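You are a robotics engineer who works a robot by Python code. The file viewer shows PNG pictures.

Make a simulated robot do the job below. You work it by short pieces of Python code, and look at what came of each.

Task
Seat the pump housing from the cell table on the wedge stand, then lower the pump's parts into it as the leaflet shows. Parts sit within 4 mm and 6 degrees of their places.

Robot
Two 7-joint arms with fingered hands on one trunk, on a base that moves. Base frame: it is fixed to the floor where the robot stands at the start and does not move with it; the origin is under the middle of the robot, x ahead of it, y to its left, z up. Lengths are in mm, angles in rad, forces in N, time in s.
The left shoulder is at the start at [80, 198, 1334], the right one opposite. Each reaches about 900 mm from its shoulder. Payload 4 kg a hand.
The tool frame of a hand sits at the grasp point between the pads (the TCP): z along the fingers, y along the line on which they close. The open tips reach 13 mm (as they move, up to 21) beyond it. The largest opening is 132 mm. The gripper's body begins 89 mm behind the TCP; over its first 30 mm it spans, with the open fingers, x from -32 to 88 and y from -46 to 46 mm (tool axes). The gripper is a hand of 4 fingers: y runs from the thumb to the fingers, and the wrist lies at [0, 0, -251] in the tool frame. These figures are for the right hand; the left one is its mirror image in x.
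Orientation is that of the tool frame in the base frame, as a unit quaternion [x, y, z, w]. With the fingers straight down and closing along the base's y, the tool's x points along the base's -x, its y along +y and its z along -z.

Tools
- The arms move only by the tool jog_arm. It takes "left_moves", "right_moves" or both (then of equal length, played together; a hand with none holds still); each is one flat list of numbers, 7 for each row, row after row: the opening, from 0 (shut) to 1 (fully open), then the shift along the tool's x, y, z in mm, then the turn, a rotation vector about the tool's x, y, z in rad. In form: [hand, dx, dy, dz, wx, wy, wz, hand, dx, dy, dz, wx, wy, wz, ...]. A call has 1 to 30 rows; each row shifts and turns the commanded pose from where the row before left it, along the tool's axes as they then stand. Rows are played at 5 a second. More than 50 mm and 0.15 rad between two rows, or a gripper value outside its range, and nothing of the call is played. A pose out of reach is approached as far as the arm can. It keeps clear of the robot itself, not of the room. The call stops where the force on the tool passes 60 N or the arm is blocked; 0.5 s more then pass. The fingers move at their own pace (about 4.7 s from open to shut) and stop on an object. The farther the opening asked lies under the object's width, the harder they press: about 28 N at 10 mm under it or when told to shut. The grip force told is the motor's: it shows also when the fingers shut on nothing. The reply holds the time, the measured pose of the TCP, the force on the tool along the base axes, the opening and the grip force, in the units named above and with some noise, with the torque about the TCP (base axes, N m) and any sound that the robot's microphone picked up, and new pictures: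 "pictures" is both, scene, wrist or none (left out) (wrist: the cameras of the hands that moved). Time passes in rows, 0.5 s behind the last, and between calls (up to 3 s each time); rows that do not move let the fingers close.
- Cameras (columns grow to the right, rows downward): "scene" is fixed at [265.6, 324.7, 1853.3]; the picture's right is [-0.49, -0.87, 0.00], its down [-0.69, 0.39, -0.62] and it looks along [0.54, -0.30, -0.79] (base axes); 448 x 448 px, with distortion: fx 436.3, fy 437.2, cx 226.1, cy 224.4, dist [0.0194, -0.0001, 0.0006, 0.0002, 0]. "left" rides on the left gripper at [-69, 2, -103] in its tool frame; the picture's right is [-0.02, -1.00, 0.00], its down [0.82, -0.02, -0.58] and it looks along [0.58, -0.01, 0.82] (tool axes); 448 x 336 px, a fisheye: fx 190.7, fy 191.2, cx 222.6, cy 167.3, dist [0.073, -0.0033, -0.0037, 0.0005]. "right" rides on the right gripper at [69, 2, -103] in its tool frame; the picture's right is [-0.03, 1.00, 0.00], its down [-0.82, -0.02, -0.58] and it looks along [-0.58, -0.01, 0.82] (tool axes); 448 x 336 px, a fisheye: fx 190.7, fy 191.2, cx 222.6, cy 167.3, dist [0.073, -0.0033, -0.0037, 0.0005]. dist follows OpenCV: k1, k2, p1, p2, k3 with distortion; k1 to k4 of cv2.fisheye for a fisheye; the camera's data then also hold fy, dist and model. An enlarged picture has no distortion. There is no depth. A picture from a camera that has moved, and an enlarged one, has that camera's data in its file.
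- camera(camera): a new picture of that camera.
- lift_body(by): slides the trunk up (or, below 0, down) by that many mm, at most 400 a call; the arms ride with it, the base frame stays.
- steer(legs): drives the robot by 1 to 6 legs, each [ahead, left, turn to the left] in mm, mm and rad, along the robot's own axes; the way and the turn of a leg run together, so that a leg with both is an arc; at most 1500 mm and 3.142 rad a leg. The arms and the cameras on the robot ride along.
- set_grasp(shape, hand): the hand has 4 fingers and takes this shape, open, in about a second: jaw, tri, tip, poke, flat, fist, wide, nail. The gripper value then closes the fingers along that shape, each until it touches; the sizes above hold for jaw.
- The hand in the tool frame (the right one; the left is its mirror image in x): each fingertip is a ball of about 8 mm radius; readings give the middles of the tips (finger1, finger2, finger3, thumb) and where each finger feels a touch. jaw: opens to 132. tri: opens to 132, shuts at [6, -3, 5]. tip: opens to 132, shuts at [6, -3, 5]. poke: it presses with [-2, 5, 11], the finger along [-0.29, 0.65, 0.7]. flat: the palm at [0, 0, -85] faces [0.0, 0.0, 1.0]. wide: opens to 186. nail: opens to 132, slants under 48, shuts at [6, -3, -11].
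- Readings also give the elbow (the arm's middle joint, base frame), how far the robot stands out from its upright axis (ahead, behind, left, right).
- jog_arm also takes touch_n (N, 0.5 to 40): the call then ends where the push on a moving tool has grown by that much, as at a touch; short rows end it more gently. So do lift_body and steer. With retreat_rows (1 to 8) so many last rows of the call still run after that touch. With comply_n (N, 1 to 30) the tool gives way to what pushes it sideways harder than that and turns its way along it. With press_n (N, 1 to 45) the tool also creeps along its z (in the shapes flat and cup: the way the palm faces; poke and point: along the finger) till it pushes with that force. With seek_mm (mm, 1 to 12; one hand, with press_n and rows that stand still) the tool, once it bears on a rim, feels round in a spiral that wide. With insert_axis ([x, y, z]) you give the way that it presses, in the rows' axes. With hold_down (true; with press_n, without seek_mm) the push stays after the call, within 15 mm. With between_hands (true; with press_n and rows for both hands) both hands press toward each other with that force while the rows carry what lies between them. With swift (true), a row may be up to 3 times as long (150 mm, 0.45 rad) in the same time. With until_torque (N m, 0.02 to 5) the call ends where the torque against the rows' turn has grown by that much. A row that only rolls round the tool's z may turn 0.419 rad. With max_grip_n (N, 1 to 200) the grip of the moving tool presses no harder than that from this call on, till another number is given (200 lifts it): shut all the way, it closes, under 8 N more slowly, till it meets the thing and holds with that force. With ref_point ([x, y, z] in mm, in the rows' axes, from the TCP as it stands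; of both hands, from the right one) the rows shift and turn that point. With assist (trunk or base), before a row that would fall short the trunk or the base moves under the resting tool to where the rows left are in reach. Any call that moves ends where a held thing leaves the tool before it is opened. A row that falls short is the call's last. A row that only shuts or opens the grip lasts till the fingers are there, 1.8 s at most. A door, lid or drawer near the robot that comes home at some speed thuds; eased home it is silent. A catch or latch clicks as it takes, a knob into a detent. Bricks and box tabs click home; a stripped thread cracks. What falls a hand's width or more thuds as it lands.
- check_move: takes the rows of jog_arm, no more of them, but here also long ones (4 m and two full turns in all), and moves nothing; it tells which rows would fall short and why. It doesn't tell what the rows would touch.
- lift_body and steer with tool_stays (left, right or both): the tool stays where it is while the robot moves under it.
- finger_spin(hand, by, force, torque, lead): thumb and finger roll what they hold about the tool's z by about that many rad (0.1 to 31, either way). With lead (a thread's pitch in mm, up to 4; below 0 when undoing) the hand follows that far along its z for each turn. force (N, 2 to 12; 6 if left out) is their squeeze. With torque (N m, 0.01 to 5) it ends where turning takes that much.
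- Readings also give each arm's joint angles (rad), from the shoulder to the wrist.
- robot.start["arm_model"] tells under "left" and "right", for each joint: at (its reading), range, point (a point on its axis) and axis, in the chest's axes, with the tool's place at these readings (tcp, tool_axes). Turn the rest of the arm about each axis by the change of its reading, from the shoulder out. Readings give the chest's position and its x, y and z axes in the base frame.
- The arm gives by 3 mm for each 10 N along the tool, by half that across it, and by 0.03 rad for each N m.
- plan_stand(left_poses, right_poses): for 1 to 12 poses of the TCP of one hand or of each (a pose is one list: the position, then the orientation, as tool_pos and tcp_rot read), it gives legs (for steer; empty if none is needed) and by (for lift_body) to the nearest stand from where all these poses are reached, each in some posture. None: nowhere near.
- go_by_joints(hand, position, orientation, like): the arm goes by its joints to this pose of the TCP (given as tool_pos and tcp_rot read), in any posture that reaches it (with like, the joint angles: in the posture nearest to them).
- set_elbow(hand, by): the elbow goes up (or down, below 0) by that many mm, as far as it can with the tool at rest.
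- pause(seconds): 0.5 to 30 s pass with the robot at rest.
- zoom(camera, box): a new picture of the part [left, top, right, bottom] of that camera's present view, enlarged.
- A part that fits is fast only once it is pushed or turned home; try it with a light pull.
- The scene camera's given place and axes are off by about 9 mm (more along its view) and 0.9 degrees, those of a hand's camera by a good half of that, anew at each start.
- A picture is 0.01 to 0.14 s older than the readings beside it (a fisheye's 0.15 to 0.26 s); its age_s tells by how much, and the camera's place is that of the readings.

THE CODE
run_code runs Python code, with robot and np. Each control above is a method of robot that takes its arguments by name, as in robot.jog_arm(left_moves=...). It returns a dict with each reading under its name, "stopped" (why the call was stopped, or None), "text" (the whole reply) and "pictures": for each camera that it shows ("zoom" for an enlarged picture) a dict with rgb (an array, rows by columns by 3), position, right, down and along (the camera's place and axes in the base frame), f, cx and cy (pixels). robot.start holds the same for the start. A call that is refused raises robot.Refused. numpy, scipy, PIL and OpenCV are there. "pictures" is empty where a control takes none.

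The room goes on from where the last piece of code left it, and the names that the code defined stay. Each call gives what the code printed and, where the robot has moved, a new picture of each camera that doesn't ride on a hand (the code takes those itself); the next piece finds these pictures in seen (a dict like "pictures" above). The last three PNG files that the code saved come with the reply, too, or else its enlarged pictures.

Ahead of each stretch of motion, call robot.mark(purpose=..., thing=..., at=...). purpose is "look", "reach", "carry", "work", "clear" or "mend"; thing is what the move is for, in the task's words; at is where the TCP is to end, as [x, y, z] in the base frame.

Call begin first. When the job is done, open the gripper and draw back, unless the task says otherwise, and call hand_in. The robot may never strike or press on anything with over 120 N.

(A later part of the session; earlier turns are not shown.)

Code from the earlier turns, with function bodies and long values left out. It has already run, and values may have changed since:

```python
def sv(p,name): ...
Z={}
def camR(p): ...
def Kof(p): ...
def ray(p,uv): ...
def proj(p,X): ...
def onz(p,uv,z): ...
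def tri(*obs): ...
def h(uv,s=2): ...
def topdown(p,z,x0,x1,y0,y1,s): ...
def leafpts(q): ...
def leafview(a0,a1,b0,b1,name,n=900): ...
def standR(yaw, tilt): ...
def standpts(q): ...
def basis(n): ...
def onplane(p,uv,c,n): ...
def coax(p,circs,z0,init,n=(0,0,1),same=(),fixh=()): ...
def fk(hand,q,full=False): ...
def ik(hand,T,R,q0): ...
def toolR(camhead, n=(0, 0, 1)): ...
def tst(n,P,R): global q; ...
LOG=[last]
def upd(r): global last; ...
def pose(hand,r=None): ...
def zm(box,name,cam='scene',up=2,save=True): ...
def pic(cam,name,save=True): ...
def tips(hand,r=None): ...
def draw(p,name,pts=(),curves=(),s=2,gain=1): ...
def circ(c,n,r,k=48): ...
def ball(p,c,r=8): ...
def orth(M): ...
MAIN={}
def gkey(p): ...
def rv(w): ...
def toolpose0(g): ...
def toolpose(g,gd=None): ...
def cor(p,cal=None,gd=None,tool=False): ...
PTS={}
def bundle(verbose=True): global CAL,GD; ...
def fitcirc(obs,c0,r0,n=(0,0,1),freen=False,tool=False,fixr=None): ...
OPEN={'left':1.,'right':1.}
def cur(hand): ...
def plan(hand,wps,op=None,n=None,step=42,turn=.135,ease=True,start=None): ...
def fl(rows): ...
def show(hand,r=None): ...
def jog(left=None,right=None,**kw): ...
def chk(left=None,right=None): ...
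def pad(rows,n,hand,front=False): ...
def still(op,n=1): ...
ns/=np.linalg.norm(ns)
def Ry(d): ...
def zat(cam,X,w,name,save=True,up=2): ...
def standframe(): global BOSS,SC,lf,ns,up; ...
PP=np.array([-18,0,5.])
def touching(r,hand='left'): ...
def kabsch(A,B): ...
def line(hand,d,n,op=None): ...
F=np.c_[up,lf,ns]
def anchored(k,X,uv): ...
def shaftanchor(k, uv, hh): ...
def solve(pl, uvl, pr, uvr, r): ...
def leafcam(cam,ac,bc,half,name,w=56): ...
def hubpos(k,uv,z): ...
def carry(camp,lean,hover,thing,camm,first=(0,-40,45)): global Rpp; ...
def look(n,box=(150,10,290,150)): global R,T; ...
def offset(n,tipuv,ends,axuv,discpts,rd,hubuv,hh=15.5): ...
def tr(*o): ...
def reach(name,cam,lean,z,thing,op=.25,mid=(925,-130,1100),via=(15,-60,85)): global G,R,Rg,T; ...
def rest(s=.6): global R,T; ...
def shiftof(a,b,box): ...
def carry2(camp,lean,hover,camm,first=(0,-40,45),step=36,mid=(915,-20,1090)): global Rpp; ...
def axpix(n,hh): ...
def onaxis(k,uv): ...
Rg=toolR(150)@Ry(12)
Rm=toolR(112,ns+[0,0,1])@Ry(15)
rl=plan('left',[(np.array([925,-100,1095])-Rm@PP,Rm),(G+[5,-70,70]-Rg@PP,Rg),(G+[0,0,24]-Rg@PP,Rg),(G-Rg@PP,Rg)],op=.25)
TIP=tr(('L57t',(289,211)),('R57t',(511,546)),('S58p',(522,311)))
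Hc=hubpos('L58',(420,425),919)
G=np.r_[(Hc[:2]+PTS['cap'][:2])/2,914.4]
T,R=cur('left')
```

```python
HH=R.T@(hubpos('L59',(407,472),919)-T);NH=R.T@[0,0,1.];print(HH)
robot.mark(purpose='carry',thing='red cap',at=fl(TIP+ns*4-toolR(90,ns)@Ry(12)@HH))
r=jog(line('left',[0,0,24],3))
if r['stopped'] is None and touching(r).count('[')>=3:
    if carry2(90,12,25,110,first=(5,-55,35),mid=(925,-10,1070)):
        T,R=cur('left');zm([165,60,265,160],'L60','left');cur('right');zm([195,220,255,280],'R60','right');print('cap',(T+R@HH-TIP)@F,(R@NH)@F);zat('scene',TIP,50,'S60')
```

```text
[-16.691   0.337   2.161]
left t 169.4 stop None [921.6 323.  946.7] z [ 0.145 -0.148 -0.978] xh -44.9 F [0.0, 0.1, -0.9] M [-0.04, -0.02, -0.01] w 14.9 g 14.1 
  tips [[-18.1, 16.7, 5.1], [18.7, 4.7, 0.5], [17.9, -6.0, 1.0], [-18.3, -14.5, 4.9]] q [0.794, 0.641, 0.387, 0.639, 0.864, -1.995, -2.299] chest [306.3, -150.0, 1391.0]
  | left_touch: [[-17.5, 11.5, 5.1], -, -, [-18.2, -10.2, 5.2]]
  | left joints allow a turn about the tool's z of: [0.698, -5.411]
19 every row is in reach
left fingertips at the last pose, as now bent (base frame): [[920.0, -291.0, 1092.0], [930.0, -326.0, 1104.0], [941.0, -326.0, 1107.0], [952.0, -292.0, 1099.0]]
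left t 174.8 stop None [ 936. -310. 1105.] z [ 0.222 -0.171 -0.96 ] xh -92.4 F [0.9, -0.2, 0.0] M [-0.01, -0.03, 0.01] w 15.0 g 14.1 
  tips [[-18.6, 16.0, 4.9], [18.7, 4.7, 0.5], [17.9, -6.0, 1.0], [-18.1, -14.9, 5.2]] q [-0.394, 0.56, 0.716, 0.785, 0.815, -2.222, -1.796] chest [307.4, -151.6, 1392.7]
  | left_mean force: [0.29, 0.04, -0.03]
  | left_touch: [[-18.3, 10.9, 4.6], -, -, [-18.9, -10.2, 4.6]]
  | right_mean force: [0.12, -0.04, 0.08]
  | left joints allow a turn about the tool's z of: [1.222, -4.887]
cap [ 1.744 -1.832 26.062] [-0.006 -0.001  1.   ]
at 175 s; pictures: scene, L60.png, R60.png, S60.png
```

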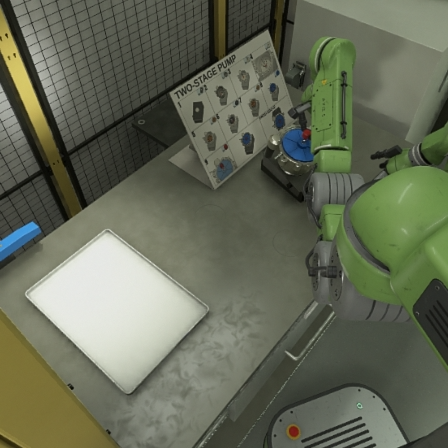

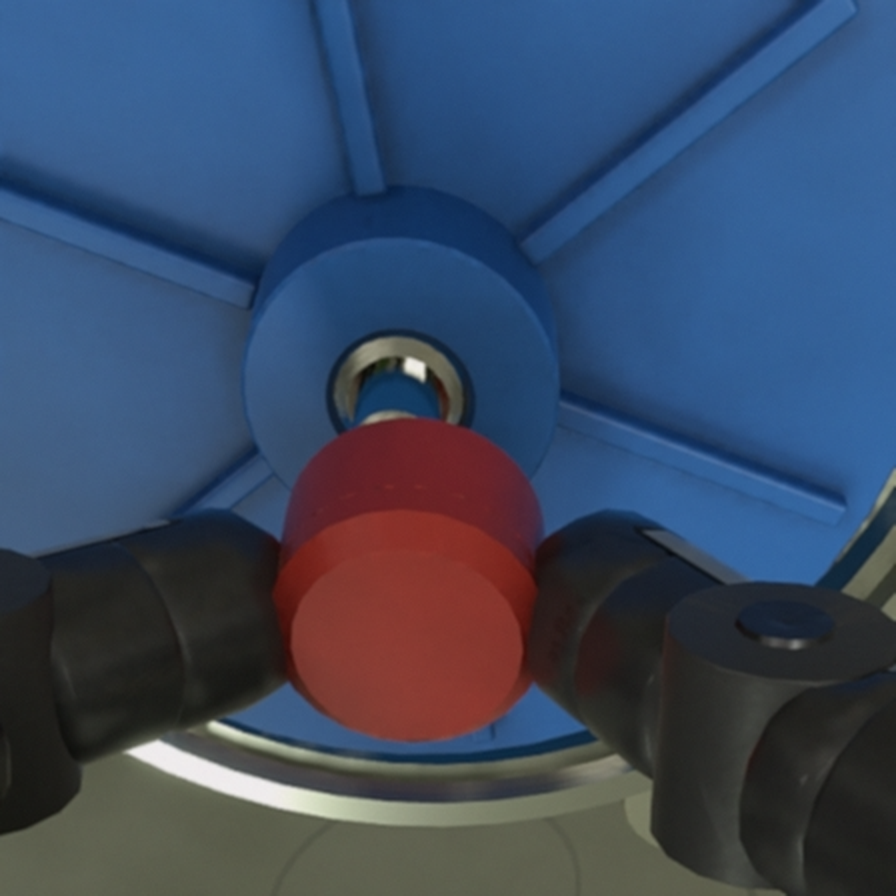

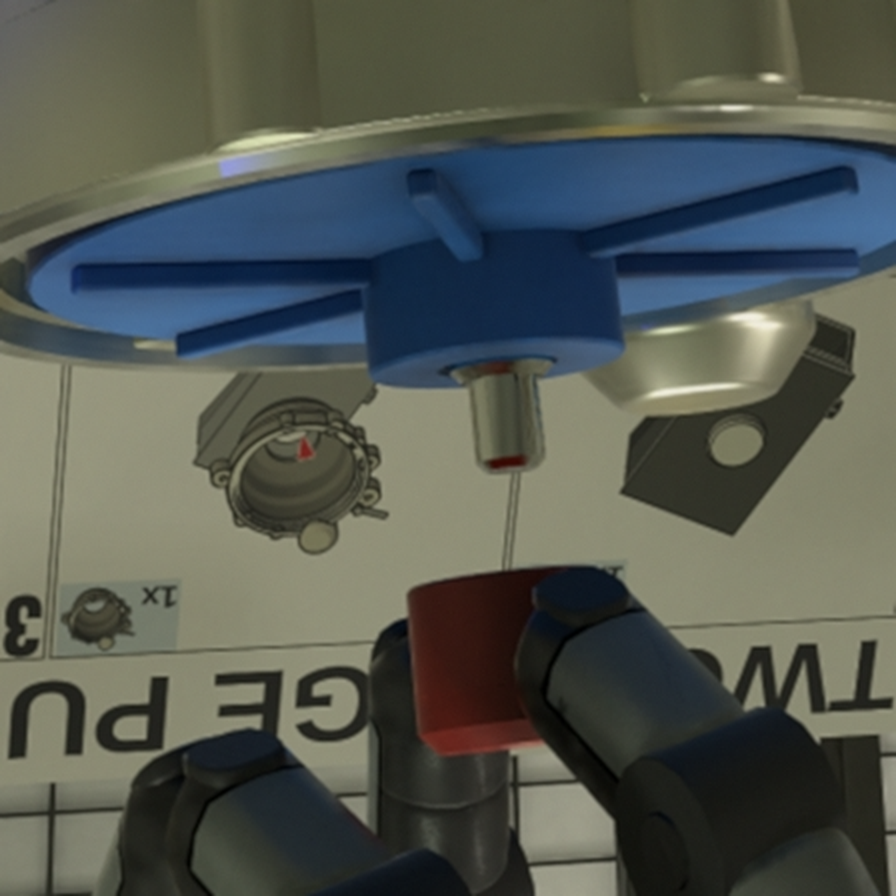

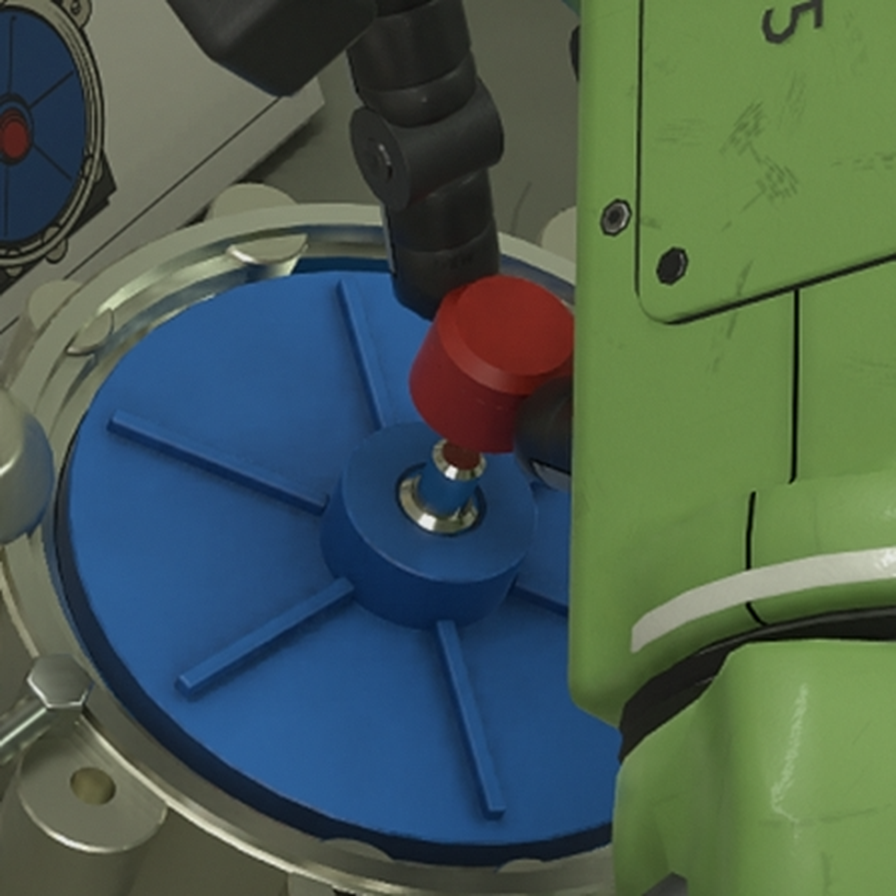

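```python
def capoff(n,axuv,topuv,tipuv,edge,rc=10.75):
    pr=anchored(f'R{n}',TIP,tipuv);pl=shaftanchor(f'L{n}',axuv,0)
    X=solve(pl,topuv,pr,edge,rc);print('top',(X-TIP)@F)
    return X,pl,pr
X,pl,pr=capoff(60,(399,395),(406,646),(511,471),(413,665))
print('r',np.linalg.norm(np.diff(onplane(pl,h([(279,545),(544,545)]),X-ns*12,ns),axis=0))/2,np.linalg.norm(np.diff(onz(cor(Z['L15c']),h([(232,412),(635,400)]),917),axis=0))/2)
print('heights',(onplane(pr,h([(500,581),(517,745)]),TIP,ray(pr,h((511,471))))-TIP)@F)
ps=anchored('S60',TIP,(459,456));Xs=tri((ps,h((514,322))),(pl,h((406,646))),(pr,h((517,745))));print((Xs[0]-TIP)@F,Xs[1])
e=ray(pr,h([(407,595),(419,735)]))
for k in e:
    nn=np.cross(ns,k);nn/=np.linalg.norm(nn);print('edge dist',(TIP-pr['position'])@nn)
```

```text
shift [ 0.569 -0.158  0.   ]
top [ 1.968 -1.605 25.604]
r 11.045842312023536 10.934852216034253
heights [[ 2.087 -1.871 10.793]
 [ 3.625 -1.236 26.57 ]]
[ 2.252 -1.654 26.608] [0.5164192608443607, 0.6423436922283338, 0.1699619039053551]
edge dist 12.956694816802978
edge dist 12.98211838663301
at 175 s; pictures: none, as the robot has not moved
```

```python
jog(np.vstack([line('left',F@[-2.1,1.4,-8],2),still(.07,2)]))
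T,R=cur('left');zm([165,60,265,160],'L61','left');cur('right');zm([195,220,255,280],'R61','right');print('cap',(T+R@HH-TIP)@F,(R@NH)@F);zat('scene',TIP,50,'S61');
```

```text
left t 175.7 stop None [ 935.3 -308.6 1096.2] z [ 0.222 -0.171 -0.96 ] xh -92.4 F [-0.1, -0.7, -0.5] M [0.03, 0.03, -0.02] w 15.0 g 13.6 
  tips [[-18.6, 16.0, 4.9], [18.7, 4.7, 0.5], [17.9, -6.0, 1.0], [-18.1, -14.9, 5.2]] q [-0.391, 0.541, 0.712, 0.799, 0.806, -2.206, -1.808] chest [307.4, -151.5, 1392.7]
  | left_mean force: [0.35, -0.2, -0.31]
  | left_touch: [[-18.1, 10.3, 5.5], -, -, [-18.8, -9.8, 5.2]]
  | right_mean force: [0.17, -0.29, -0.18]
  | left joints allow a turn about the tool's z of: [1.222, -4.887]
cap [-0.147  0.404 17.933] [-0.006 -0.001  1.   ]
at 176 s; pictures: scene, L61.png, R61.png, S61.png
```

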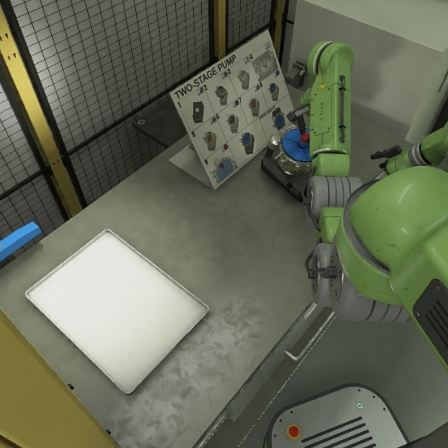

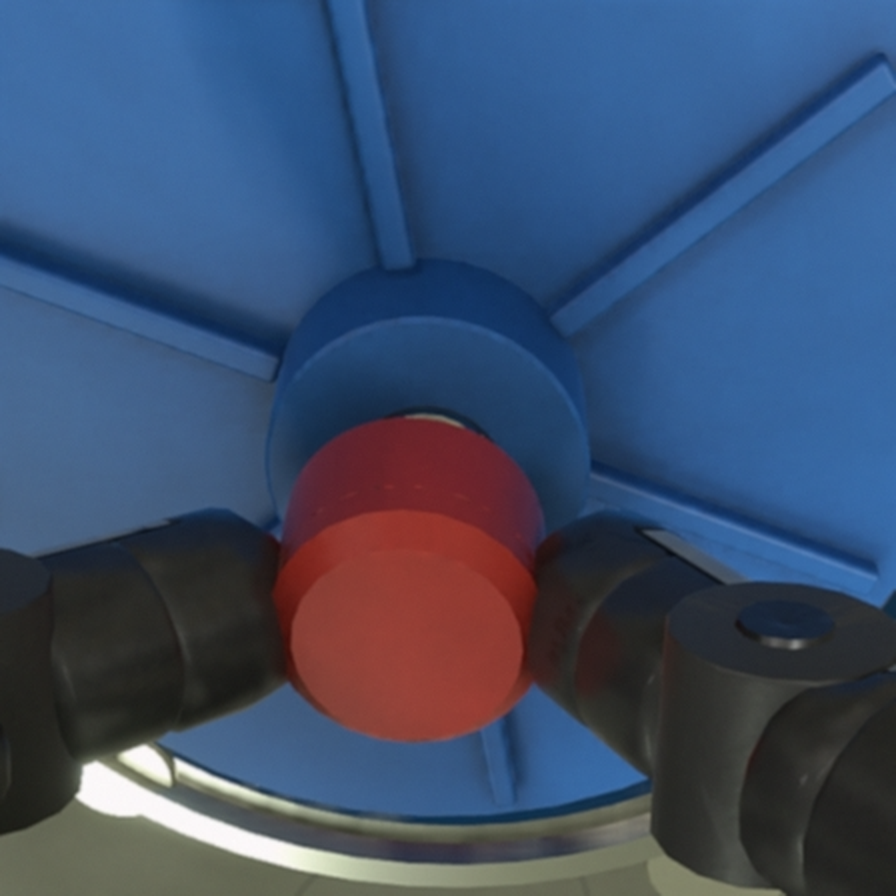

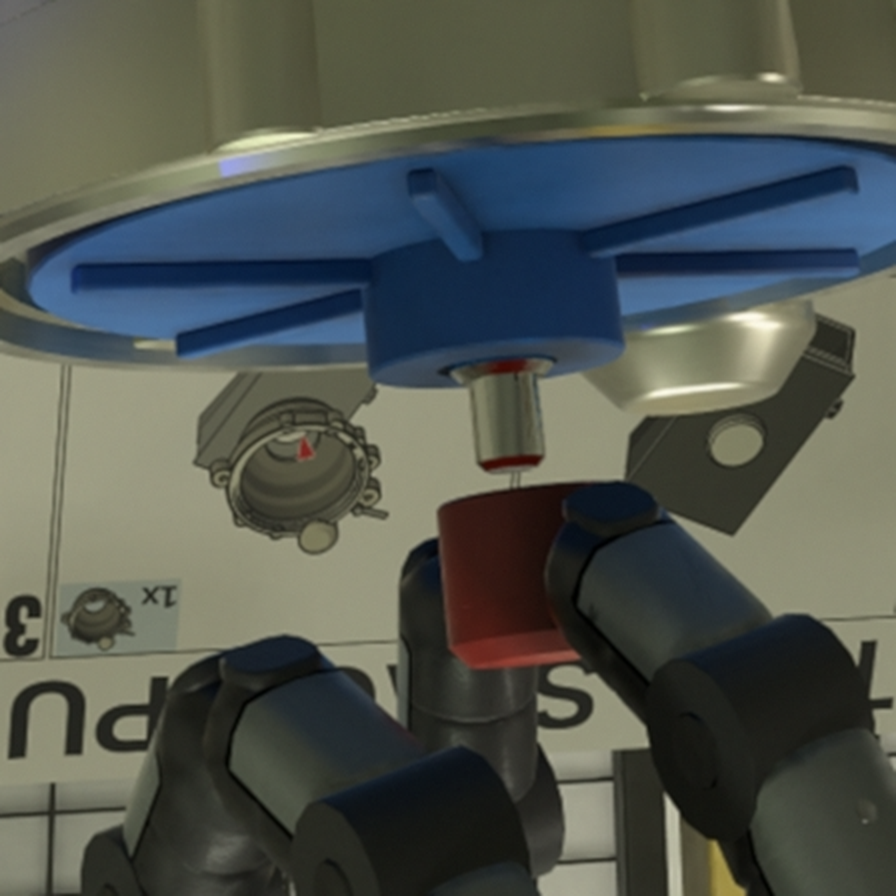

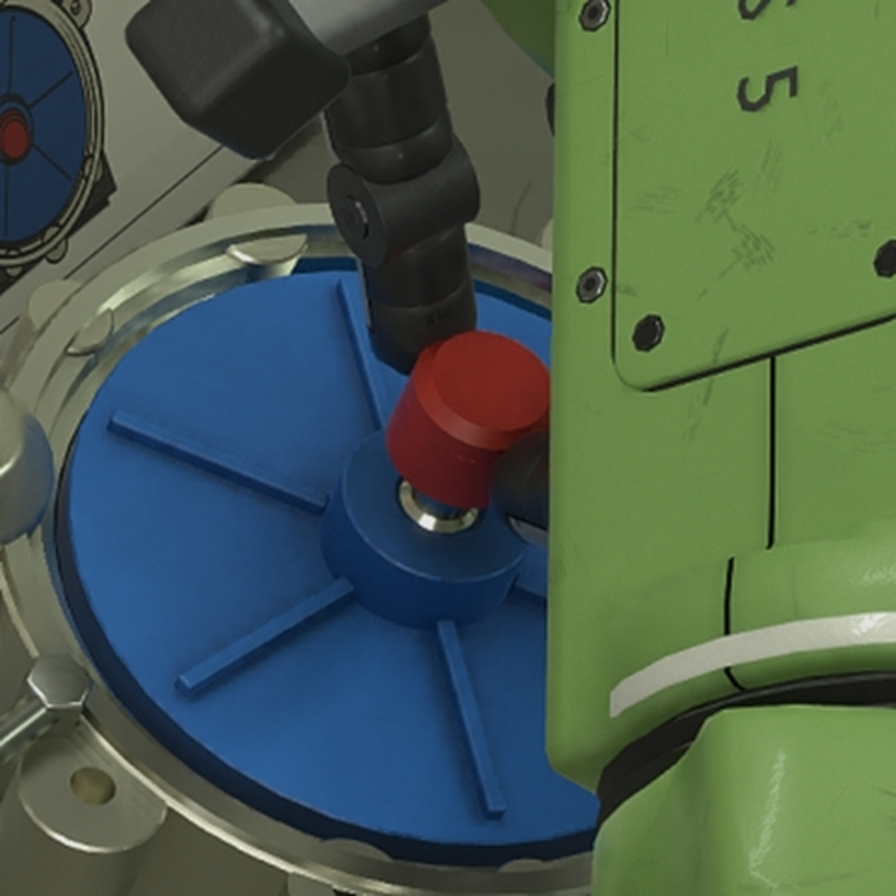

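```python
X,pl,pr=capoff(61,(426,472),(406,646),(511,471),(444.5,580),11.0)
ps=anchored('S61',TIP,(459,456));Xs=tri((ps,h((490,377))),(pl,h((406,646))),(pr,h((548,660))));print((Xs[0]-TIP)@F,Xs[1])
for r in LOG[-2:]:
    Tq,Rq=fk('left',r['left_joint angles']);print((np.array(r['chest position'])+np.array(r['chest axes']).T@Tq-TIP)@F,(r['left_tool_pos']-TIP)@F,(MAIN[('left',r['t'])]['position']-TIP)@F)
```

```text
shift [-0.082  0.019  0.   ]
top [-0.172  2.463 19.818]
[-0.121  1.856 19.137] [0.2959195830728944, 0.20377427044925342, 0.15091329095545206]
[ -0.332 -16.762  33.254] [  0.308 -17.465  32.188] [ 10.675  70.401 117.948]
[ -2.474 -14.207  25.492] [ -2.121 -15.972  23.717] [  9.266  73.381 110.167]
at 176 s; pictures: none, as the robot has not moved
```

```python
jog(np.vstack([line('left',F@[.1,-1.8,-1],1),still(.07,2)]))
T,R=cur('left');zm([165,60,265,160],'L62','left');cur('right');zm([195,220,255,280],'R62','right');print('cap',(T+R@HH-TIP)@F,(R@NH)@F);zat('scene',TIP,50,'S62');
```

```text
left t 176.4 stop None [ 934.9 -309.  1094.9] z [ 0.222 -0.171 -0.96 ] xh -92.4 F [-0.7, -0.1, 0.1] M [-0.01, 0.01, -0.01] w 15.0 g 14.0 
  tips [[-18.6, 16.0, 4.9], [18.7, 4.7, 0.5], [17.9, -6.0, 1.0], [-18.1, -14.9, 5.2]] q [-0.393, 0.545, 0.705, 0.798, 0.801, -2.201, -1.812] chest [307.4, -151.6, 1392.7]
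  | left_mean force: [0.12, -0.27, 0.17]
  | left_touch: [[-18.1, 10.0, 5.7], -, -, [-19.1, -10.5, 4.8]]
  | right_mean force: [0.14, 0.19, 0.01]
  | left joints allow a turn about the tool's z of: [1.222, -4.887]
cap [-1.156 -0.829 16.614] [-0.006 -0.002  1.   ]
at 176 s; pictures: scene, L62.png, R62.png, S62.png
```

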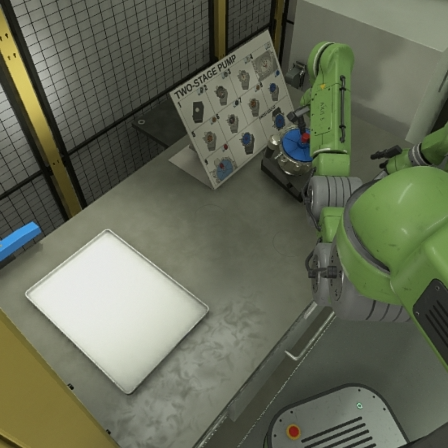

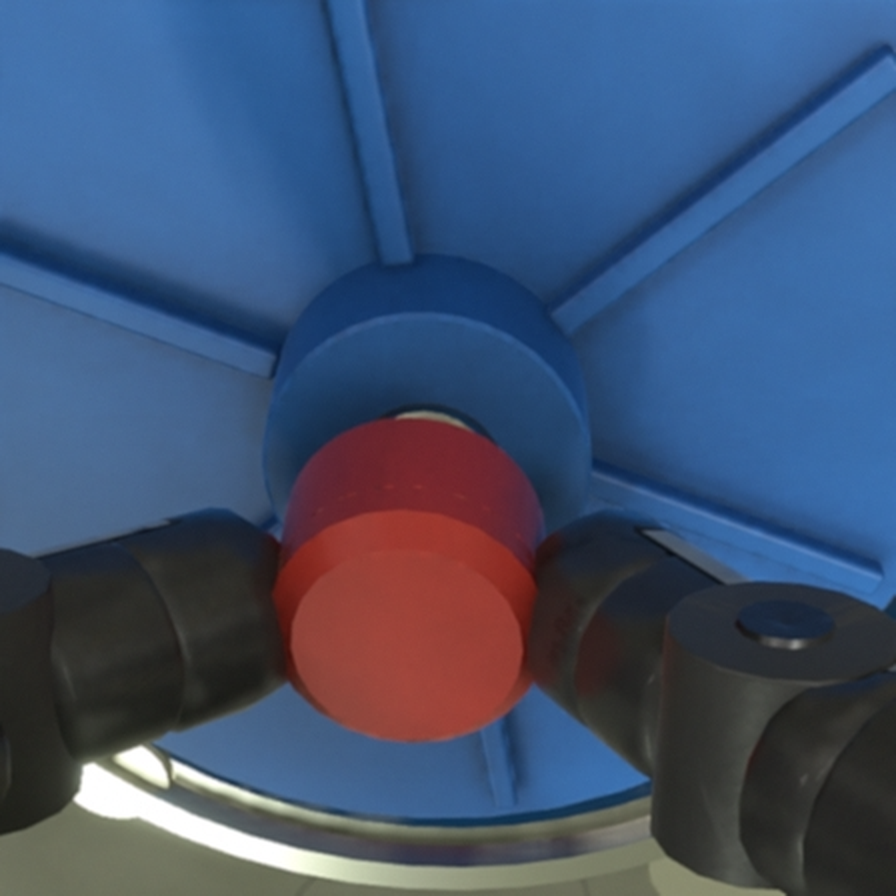

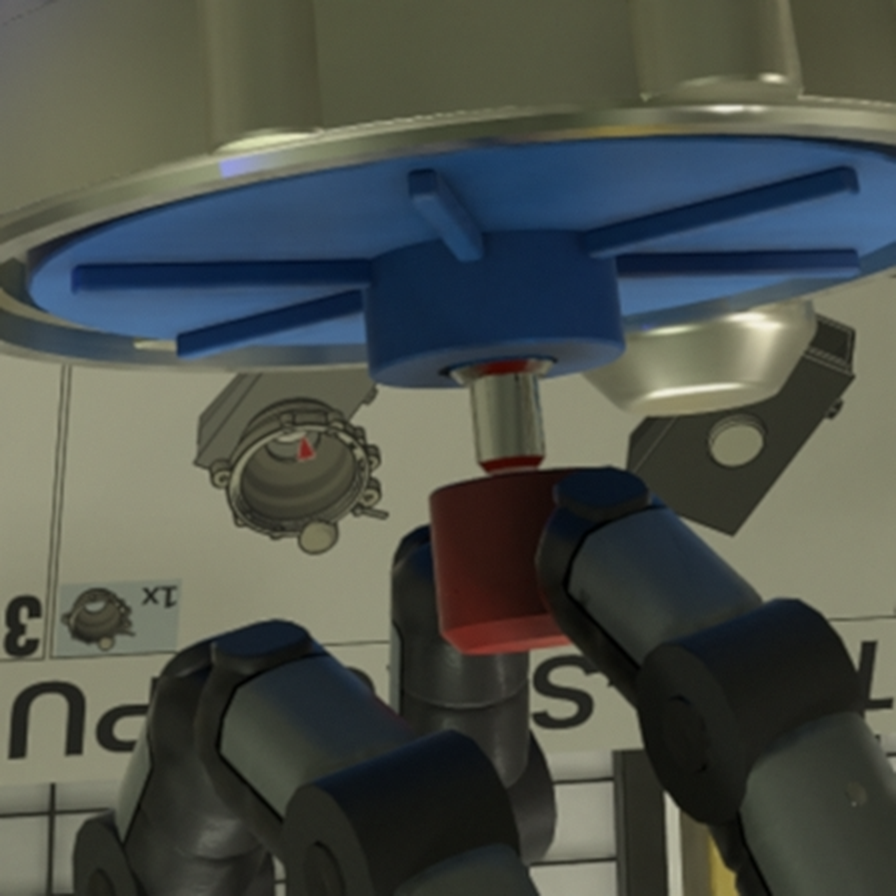

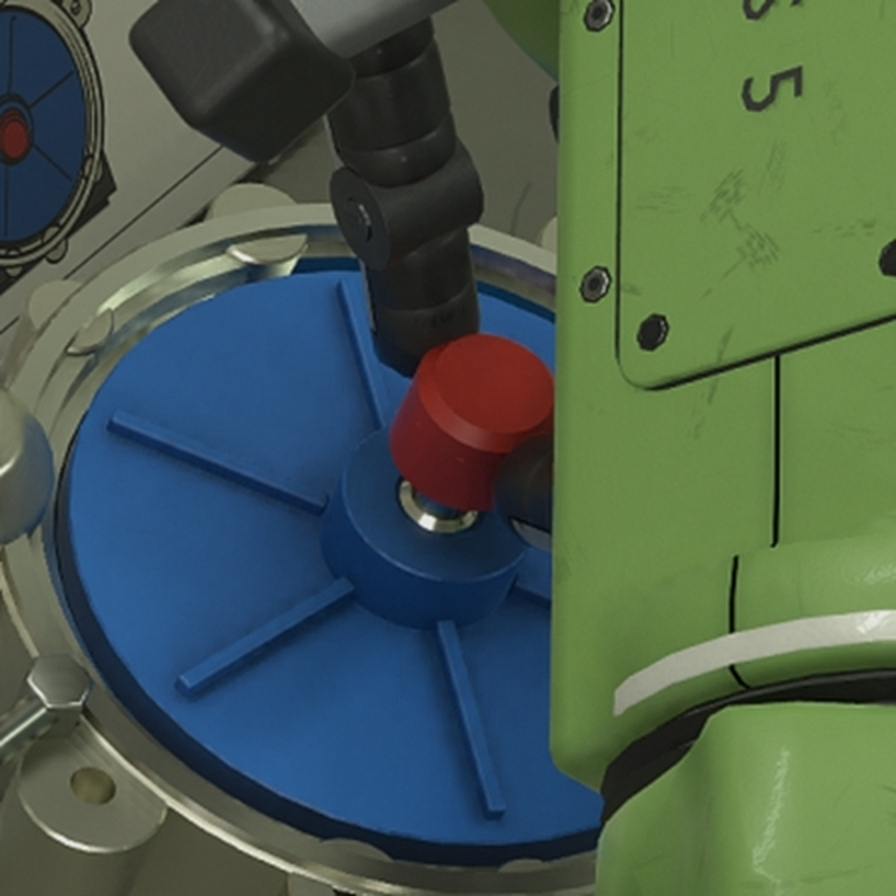

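```python
import inspect
try:
    print(capoff(62,(425,468),(406,646),(511,471),(435.5,565),11.0))
except Exception as e:
    print('err',e)
T,R=cur('left')
print(T,R)
print((T+R@HH-TIP)@F, F, HH)
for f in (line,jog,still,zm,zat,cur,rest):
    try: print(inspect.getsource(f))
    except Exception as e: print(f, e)
```

```text
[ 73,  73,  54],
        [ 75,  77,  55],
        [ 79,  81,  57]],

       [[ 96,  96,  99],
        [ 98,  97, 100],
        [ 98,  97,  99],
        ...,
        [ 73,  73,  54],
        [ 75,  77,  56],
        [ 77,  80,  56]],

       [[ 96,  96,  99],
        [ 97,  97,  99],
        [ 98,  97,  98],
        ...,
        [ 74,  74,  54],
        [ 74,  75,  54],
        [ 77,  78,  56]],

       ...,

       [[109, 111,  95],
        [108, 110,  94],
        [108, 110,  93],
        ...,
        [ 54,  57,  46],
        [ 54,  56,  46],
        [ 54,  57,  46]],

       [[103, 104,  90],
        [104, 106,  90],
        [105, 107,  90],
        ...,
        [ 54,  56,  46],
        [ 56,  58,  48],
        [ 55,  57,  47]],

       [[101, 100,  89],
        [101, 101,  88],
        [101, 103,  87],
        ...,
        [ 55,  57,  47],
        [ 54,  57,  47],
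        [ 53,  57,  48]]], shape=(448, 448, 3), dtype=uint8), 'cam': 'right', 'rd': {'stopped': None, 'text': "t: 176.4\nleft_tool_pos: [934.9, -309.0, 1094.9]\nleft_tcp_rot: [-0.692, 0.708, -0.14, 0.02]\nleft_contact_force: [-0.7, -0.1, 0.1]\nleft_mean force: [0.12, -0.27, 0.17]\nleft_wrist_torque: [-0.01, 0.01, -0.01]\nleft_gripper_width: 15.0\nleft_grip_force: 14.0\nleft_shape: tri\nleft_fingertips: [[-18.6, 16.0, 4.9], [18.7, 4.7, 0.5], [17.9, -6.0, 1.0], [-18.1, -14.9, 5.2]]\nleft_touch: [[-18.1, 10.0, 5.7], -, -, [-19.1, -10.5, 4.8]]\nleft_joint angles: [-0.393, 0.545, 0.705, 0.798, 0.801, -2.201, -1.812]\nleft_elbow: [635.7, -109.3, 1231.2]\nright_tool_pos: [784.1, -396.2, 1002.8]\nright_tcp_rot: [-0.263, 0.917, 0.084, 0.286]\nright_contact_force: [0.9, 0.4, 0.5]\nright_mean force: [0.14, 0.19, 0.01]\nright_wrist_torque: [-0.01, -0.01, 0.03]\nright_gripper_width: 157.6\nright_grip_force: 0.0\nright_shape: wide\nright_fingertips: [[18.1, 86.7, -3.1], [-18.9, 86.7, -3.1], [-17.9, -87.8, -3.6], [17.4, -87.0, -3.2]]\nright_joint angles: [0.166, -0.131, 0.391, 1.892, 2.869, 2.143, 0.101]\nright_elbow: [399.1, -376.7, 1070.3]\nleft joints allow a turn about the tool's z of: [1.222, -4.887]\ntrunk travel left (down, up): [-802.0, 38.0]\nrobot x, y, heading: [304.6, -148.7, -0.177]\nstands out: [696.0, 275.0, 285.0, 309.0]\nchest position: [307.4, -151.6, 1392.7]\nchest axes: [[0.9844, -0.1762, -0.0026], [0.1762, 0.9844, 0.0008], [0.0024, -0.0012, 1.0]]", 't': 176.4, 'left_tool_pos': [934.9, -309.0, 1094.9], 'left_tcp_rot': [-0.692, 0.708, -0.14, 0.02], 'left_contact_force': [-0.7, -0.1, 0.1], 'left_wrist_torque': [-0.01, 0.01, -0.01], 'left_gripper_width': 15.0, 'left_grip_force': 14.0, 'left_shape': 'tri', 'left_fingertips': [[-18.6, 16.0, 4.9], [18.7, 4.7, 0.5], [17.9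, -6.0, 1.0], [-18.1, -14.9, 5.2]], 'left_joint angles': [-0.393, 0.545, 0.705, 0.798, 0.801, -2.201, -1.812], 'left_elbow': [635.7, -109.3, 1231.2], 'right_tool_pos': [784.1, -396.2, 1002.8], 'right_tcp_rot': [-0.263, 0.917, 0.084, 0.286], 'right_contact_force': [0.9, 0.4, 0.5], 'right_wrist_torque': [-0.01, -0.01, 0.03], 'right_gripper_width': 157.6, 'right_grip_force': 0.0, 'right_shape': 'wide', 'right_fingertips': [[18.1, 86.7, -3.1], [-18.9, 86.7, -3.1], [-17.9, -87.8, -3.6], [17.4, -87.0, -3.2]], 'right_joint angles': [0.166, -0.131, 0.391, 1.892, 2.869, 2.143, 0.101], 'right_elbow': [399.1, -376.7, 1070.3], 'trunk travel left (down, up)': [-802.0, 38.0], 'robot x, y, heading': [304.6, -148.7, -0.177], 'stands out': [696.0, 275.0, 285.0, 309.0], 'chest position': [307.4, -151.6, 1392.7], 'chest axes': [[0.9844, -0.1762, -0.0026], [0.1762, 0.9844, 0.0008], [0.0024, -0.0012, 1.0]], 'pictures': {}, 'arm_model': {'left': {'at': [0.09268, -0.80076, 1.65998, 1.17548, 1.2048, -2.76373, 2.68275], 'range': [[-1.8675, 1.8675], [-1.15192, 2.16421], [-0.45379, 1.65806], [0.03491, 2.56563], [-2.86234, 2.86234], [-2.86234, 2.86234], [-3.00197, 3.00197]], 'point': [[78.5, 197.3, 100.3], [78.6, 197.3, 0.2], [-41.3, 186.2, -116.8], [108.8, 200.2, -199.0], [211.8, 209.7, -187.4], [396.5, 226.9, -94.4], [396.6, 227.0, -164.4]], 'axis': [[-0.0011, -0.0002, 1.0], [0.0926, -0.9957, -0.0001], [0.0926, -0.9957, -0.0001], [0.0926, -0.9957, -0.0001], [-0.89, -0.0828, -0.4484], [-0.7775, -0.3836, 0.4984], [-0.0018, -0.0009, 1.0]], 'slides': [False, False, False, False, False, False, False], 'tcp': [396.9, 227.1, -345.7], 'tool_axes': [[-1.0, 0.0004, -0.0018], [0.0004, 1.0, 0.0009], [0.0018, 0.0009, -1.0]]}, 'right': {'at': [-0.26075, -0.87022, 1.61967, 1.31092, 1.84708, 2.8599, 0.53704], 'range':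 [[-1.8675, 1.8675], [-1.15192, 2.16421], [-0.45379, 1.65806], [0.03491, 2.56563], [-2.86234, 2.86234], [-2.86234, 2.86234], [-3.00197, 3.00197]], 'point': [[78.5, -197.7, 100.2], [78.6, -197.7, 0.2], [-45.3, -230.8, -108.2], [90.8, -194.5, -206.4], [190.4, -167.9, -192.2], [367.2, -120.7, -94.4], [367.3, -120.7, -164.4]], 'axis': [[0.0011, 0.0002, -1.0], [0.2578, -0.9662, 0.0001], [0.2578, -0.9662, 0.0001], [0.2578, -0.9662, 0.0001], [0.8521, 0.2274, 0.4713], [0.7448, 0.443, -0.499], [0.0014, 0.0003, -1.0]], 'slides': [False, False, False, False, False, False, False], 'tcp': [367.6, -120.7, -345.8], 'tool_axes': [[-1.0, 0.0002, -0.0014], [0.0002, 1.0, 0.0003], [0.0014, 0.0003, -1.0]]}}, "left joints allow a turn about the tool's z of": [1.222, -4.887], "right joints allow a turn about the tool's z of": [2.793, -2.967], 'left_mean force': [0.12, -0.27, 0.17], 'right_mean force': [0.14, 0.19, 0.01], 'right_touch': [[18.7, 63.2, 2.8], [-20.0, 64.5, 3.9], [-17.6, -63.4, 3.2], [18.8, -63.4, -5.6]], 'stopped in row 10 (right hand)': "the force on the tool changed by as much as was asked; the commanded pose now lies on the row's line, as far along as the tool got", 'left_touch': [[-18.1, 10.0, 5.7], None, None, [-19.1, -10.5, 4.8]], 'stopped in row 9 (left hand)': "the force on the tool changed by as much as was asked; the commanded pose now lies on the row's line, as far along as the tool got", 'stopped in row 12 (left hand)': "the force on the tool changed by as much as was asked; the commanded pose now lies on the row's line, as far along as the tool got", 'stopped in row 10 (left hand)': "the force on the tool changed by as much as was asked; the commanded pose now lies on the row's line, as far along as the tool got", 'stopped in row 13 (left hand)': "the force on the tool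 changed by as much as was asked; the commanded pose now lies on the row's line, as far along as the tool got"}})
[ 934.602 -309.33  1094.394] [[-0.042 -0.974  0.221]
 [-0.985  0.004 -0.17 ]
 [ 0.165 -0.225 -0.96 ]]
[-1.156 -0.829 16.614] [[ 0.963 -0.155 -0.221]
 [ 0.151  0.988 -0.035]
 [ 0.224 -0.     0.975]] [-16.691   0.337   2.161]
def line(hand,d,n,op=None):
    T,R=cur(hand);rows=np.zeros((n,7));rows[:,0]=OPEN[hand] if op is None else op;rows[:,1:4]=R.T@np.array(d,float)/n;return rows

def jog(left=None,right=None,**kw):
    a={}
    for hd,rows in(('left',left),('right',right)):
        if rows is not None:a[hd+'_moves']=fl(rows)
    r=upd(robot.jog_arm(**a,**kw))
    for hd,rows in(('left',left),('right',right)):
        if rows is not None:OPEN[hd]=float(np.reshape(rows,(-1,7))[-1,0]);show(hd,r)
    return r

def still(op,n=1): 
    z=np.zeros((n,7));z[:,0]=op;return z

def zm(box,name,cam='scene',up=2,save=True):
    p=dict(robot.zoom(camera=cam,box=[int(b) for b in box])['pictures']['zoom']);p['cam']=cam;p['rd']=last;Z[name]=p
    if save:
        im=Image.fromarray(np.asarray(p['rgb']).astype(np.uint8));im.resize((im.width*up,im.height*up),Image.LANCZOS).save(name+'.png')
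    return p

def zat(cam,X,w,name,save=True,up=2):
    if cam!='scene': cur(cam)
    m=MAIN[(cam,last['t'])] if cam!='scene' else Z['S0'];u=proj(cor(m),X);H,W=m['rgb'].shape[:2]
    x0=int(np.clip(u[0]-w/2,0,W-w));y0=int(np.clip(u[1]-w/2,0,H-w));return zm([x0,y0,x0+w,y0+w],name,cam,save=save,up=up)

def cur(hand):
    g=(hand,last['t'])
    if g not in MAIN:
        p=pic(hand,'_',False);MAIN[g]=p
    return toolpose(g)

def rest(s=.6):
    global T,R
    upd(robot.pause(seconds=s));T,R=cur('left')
at 176 s; pictures: none, as the robot has not moved
```

```python
_=capoff(62,(425,468),(406,646),(511,471),(435.5,565),11.0)
a=zm([195,220,255,280],'R63','right'); b=zm([165,60,265,160],'L63','left'); c=zat('scene',TIP,50,'S63')
```

```text
shift [ 0.715 -0.166 -0.   ]
top [-0.272  1.509 19.16 ]
at 176 s; pictures: R63.png, L63.png, S63.png
```

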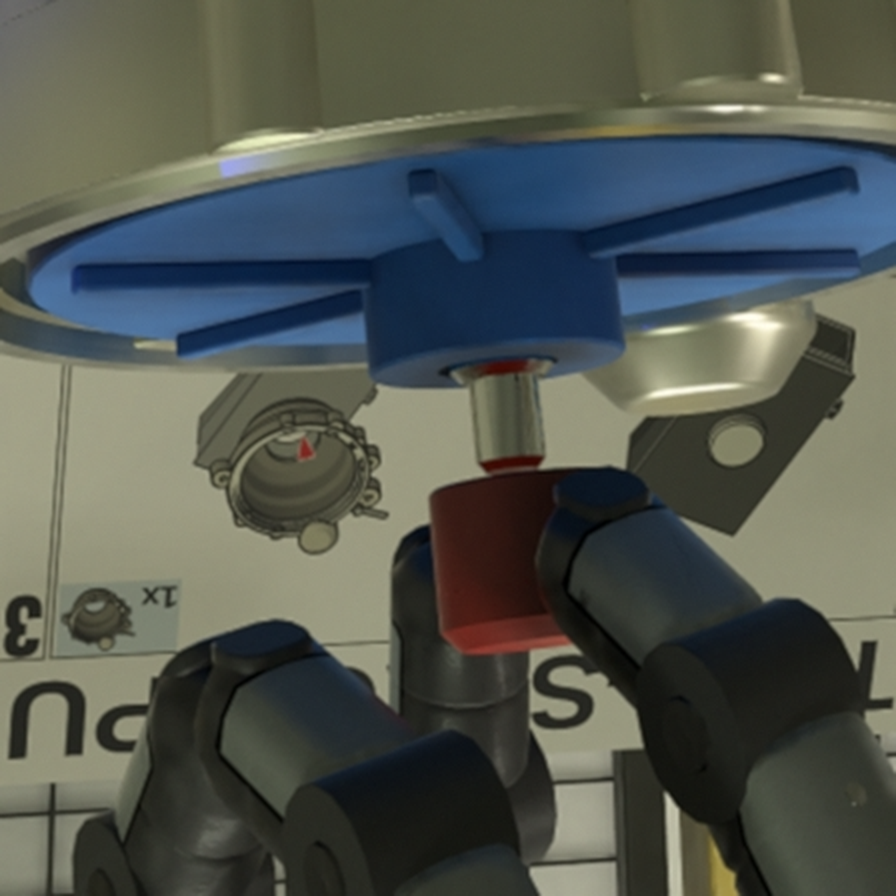

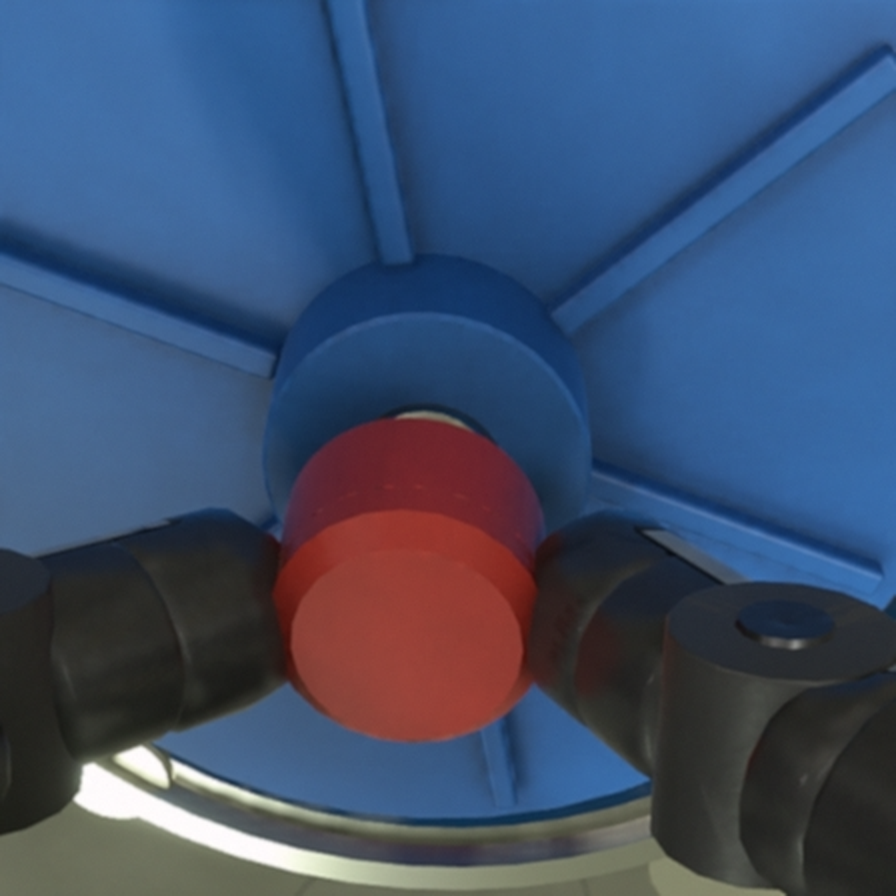

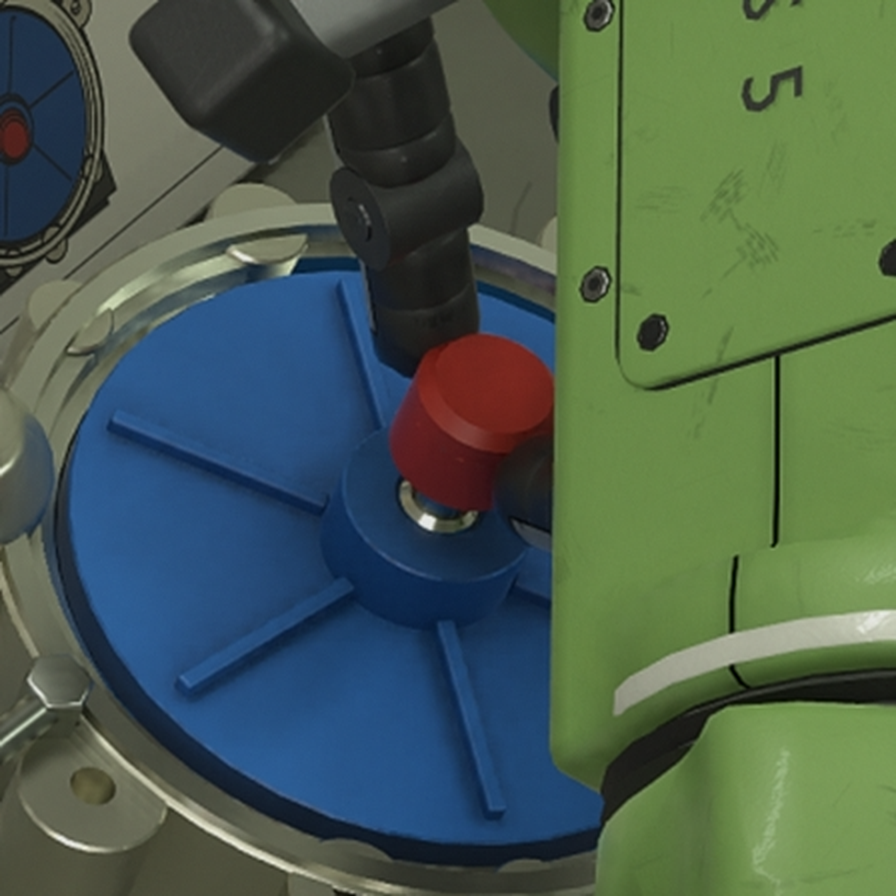

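```python
T,R=cur('left')
robot.mark(purpose='carry',thing='red cap',at=[float(v) for v in T+F@np.array([0.2,-1.3,-12])])
rows=np.vstack([line('left',F@np.array([0.2,-1.3,-0.4]),1),line('left',F@np.array([0,0,-1.0]),1),line('left',F@np.array([0,0,-14.0]),7),still(OPEN['left'],1)])
r=jog(rows,touch_n=5)
T,R=cur('left');print((T+R@HH-TIP)@F)
a=zm([195,220,255,280],'R64','right'); b=zm([165,60,265,160],'L64','left'); c=zat('scene',TIP,50,'S64')
```

```text
left t 179.0 stop stopped in row 10 (left hand): the force on the tool changed by as much as was asked; the commanded pose now lies on the row's line, as far along as the tool got [ 937.1 -309.  1083. ] z [ 0.222 -0.171 -0.96 ] xh -92.4 F [-1.3, 0.3, 2.0] M [0.05, -0.01, 0.0] w 15.3 g 13.9 
  tips [[-18.6, 16.0, 4.9], [18.7, 4.7, 0.5], [17.9, -6.0, 1.0], [-18.1, -14.9, 5.2]] q [-0.389, 0.555, 0.67, 0.792, 0.775, -2.155, -1.841] chest [306.6, -152.3, 1392.1]
  | left_touch: [[-17.9, 10.6, 2.7], -, -, [-19.5, -9.2, 3.9]]
  | left joints allow a turn about the tool's z of: [1.222, -5.061]
  | stopped in row 10 (left hand): the force on the tool changed by as much as was asked; the commanded pose now lies on the row's line, as far along as the tool got
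[-0.908 -1.828  5.015]
at 179 s; pictures: scene, R64.png, L64.png, S64.png
```

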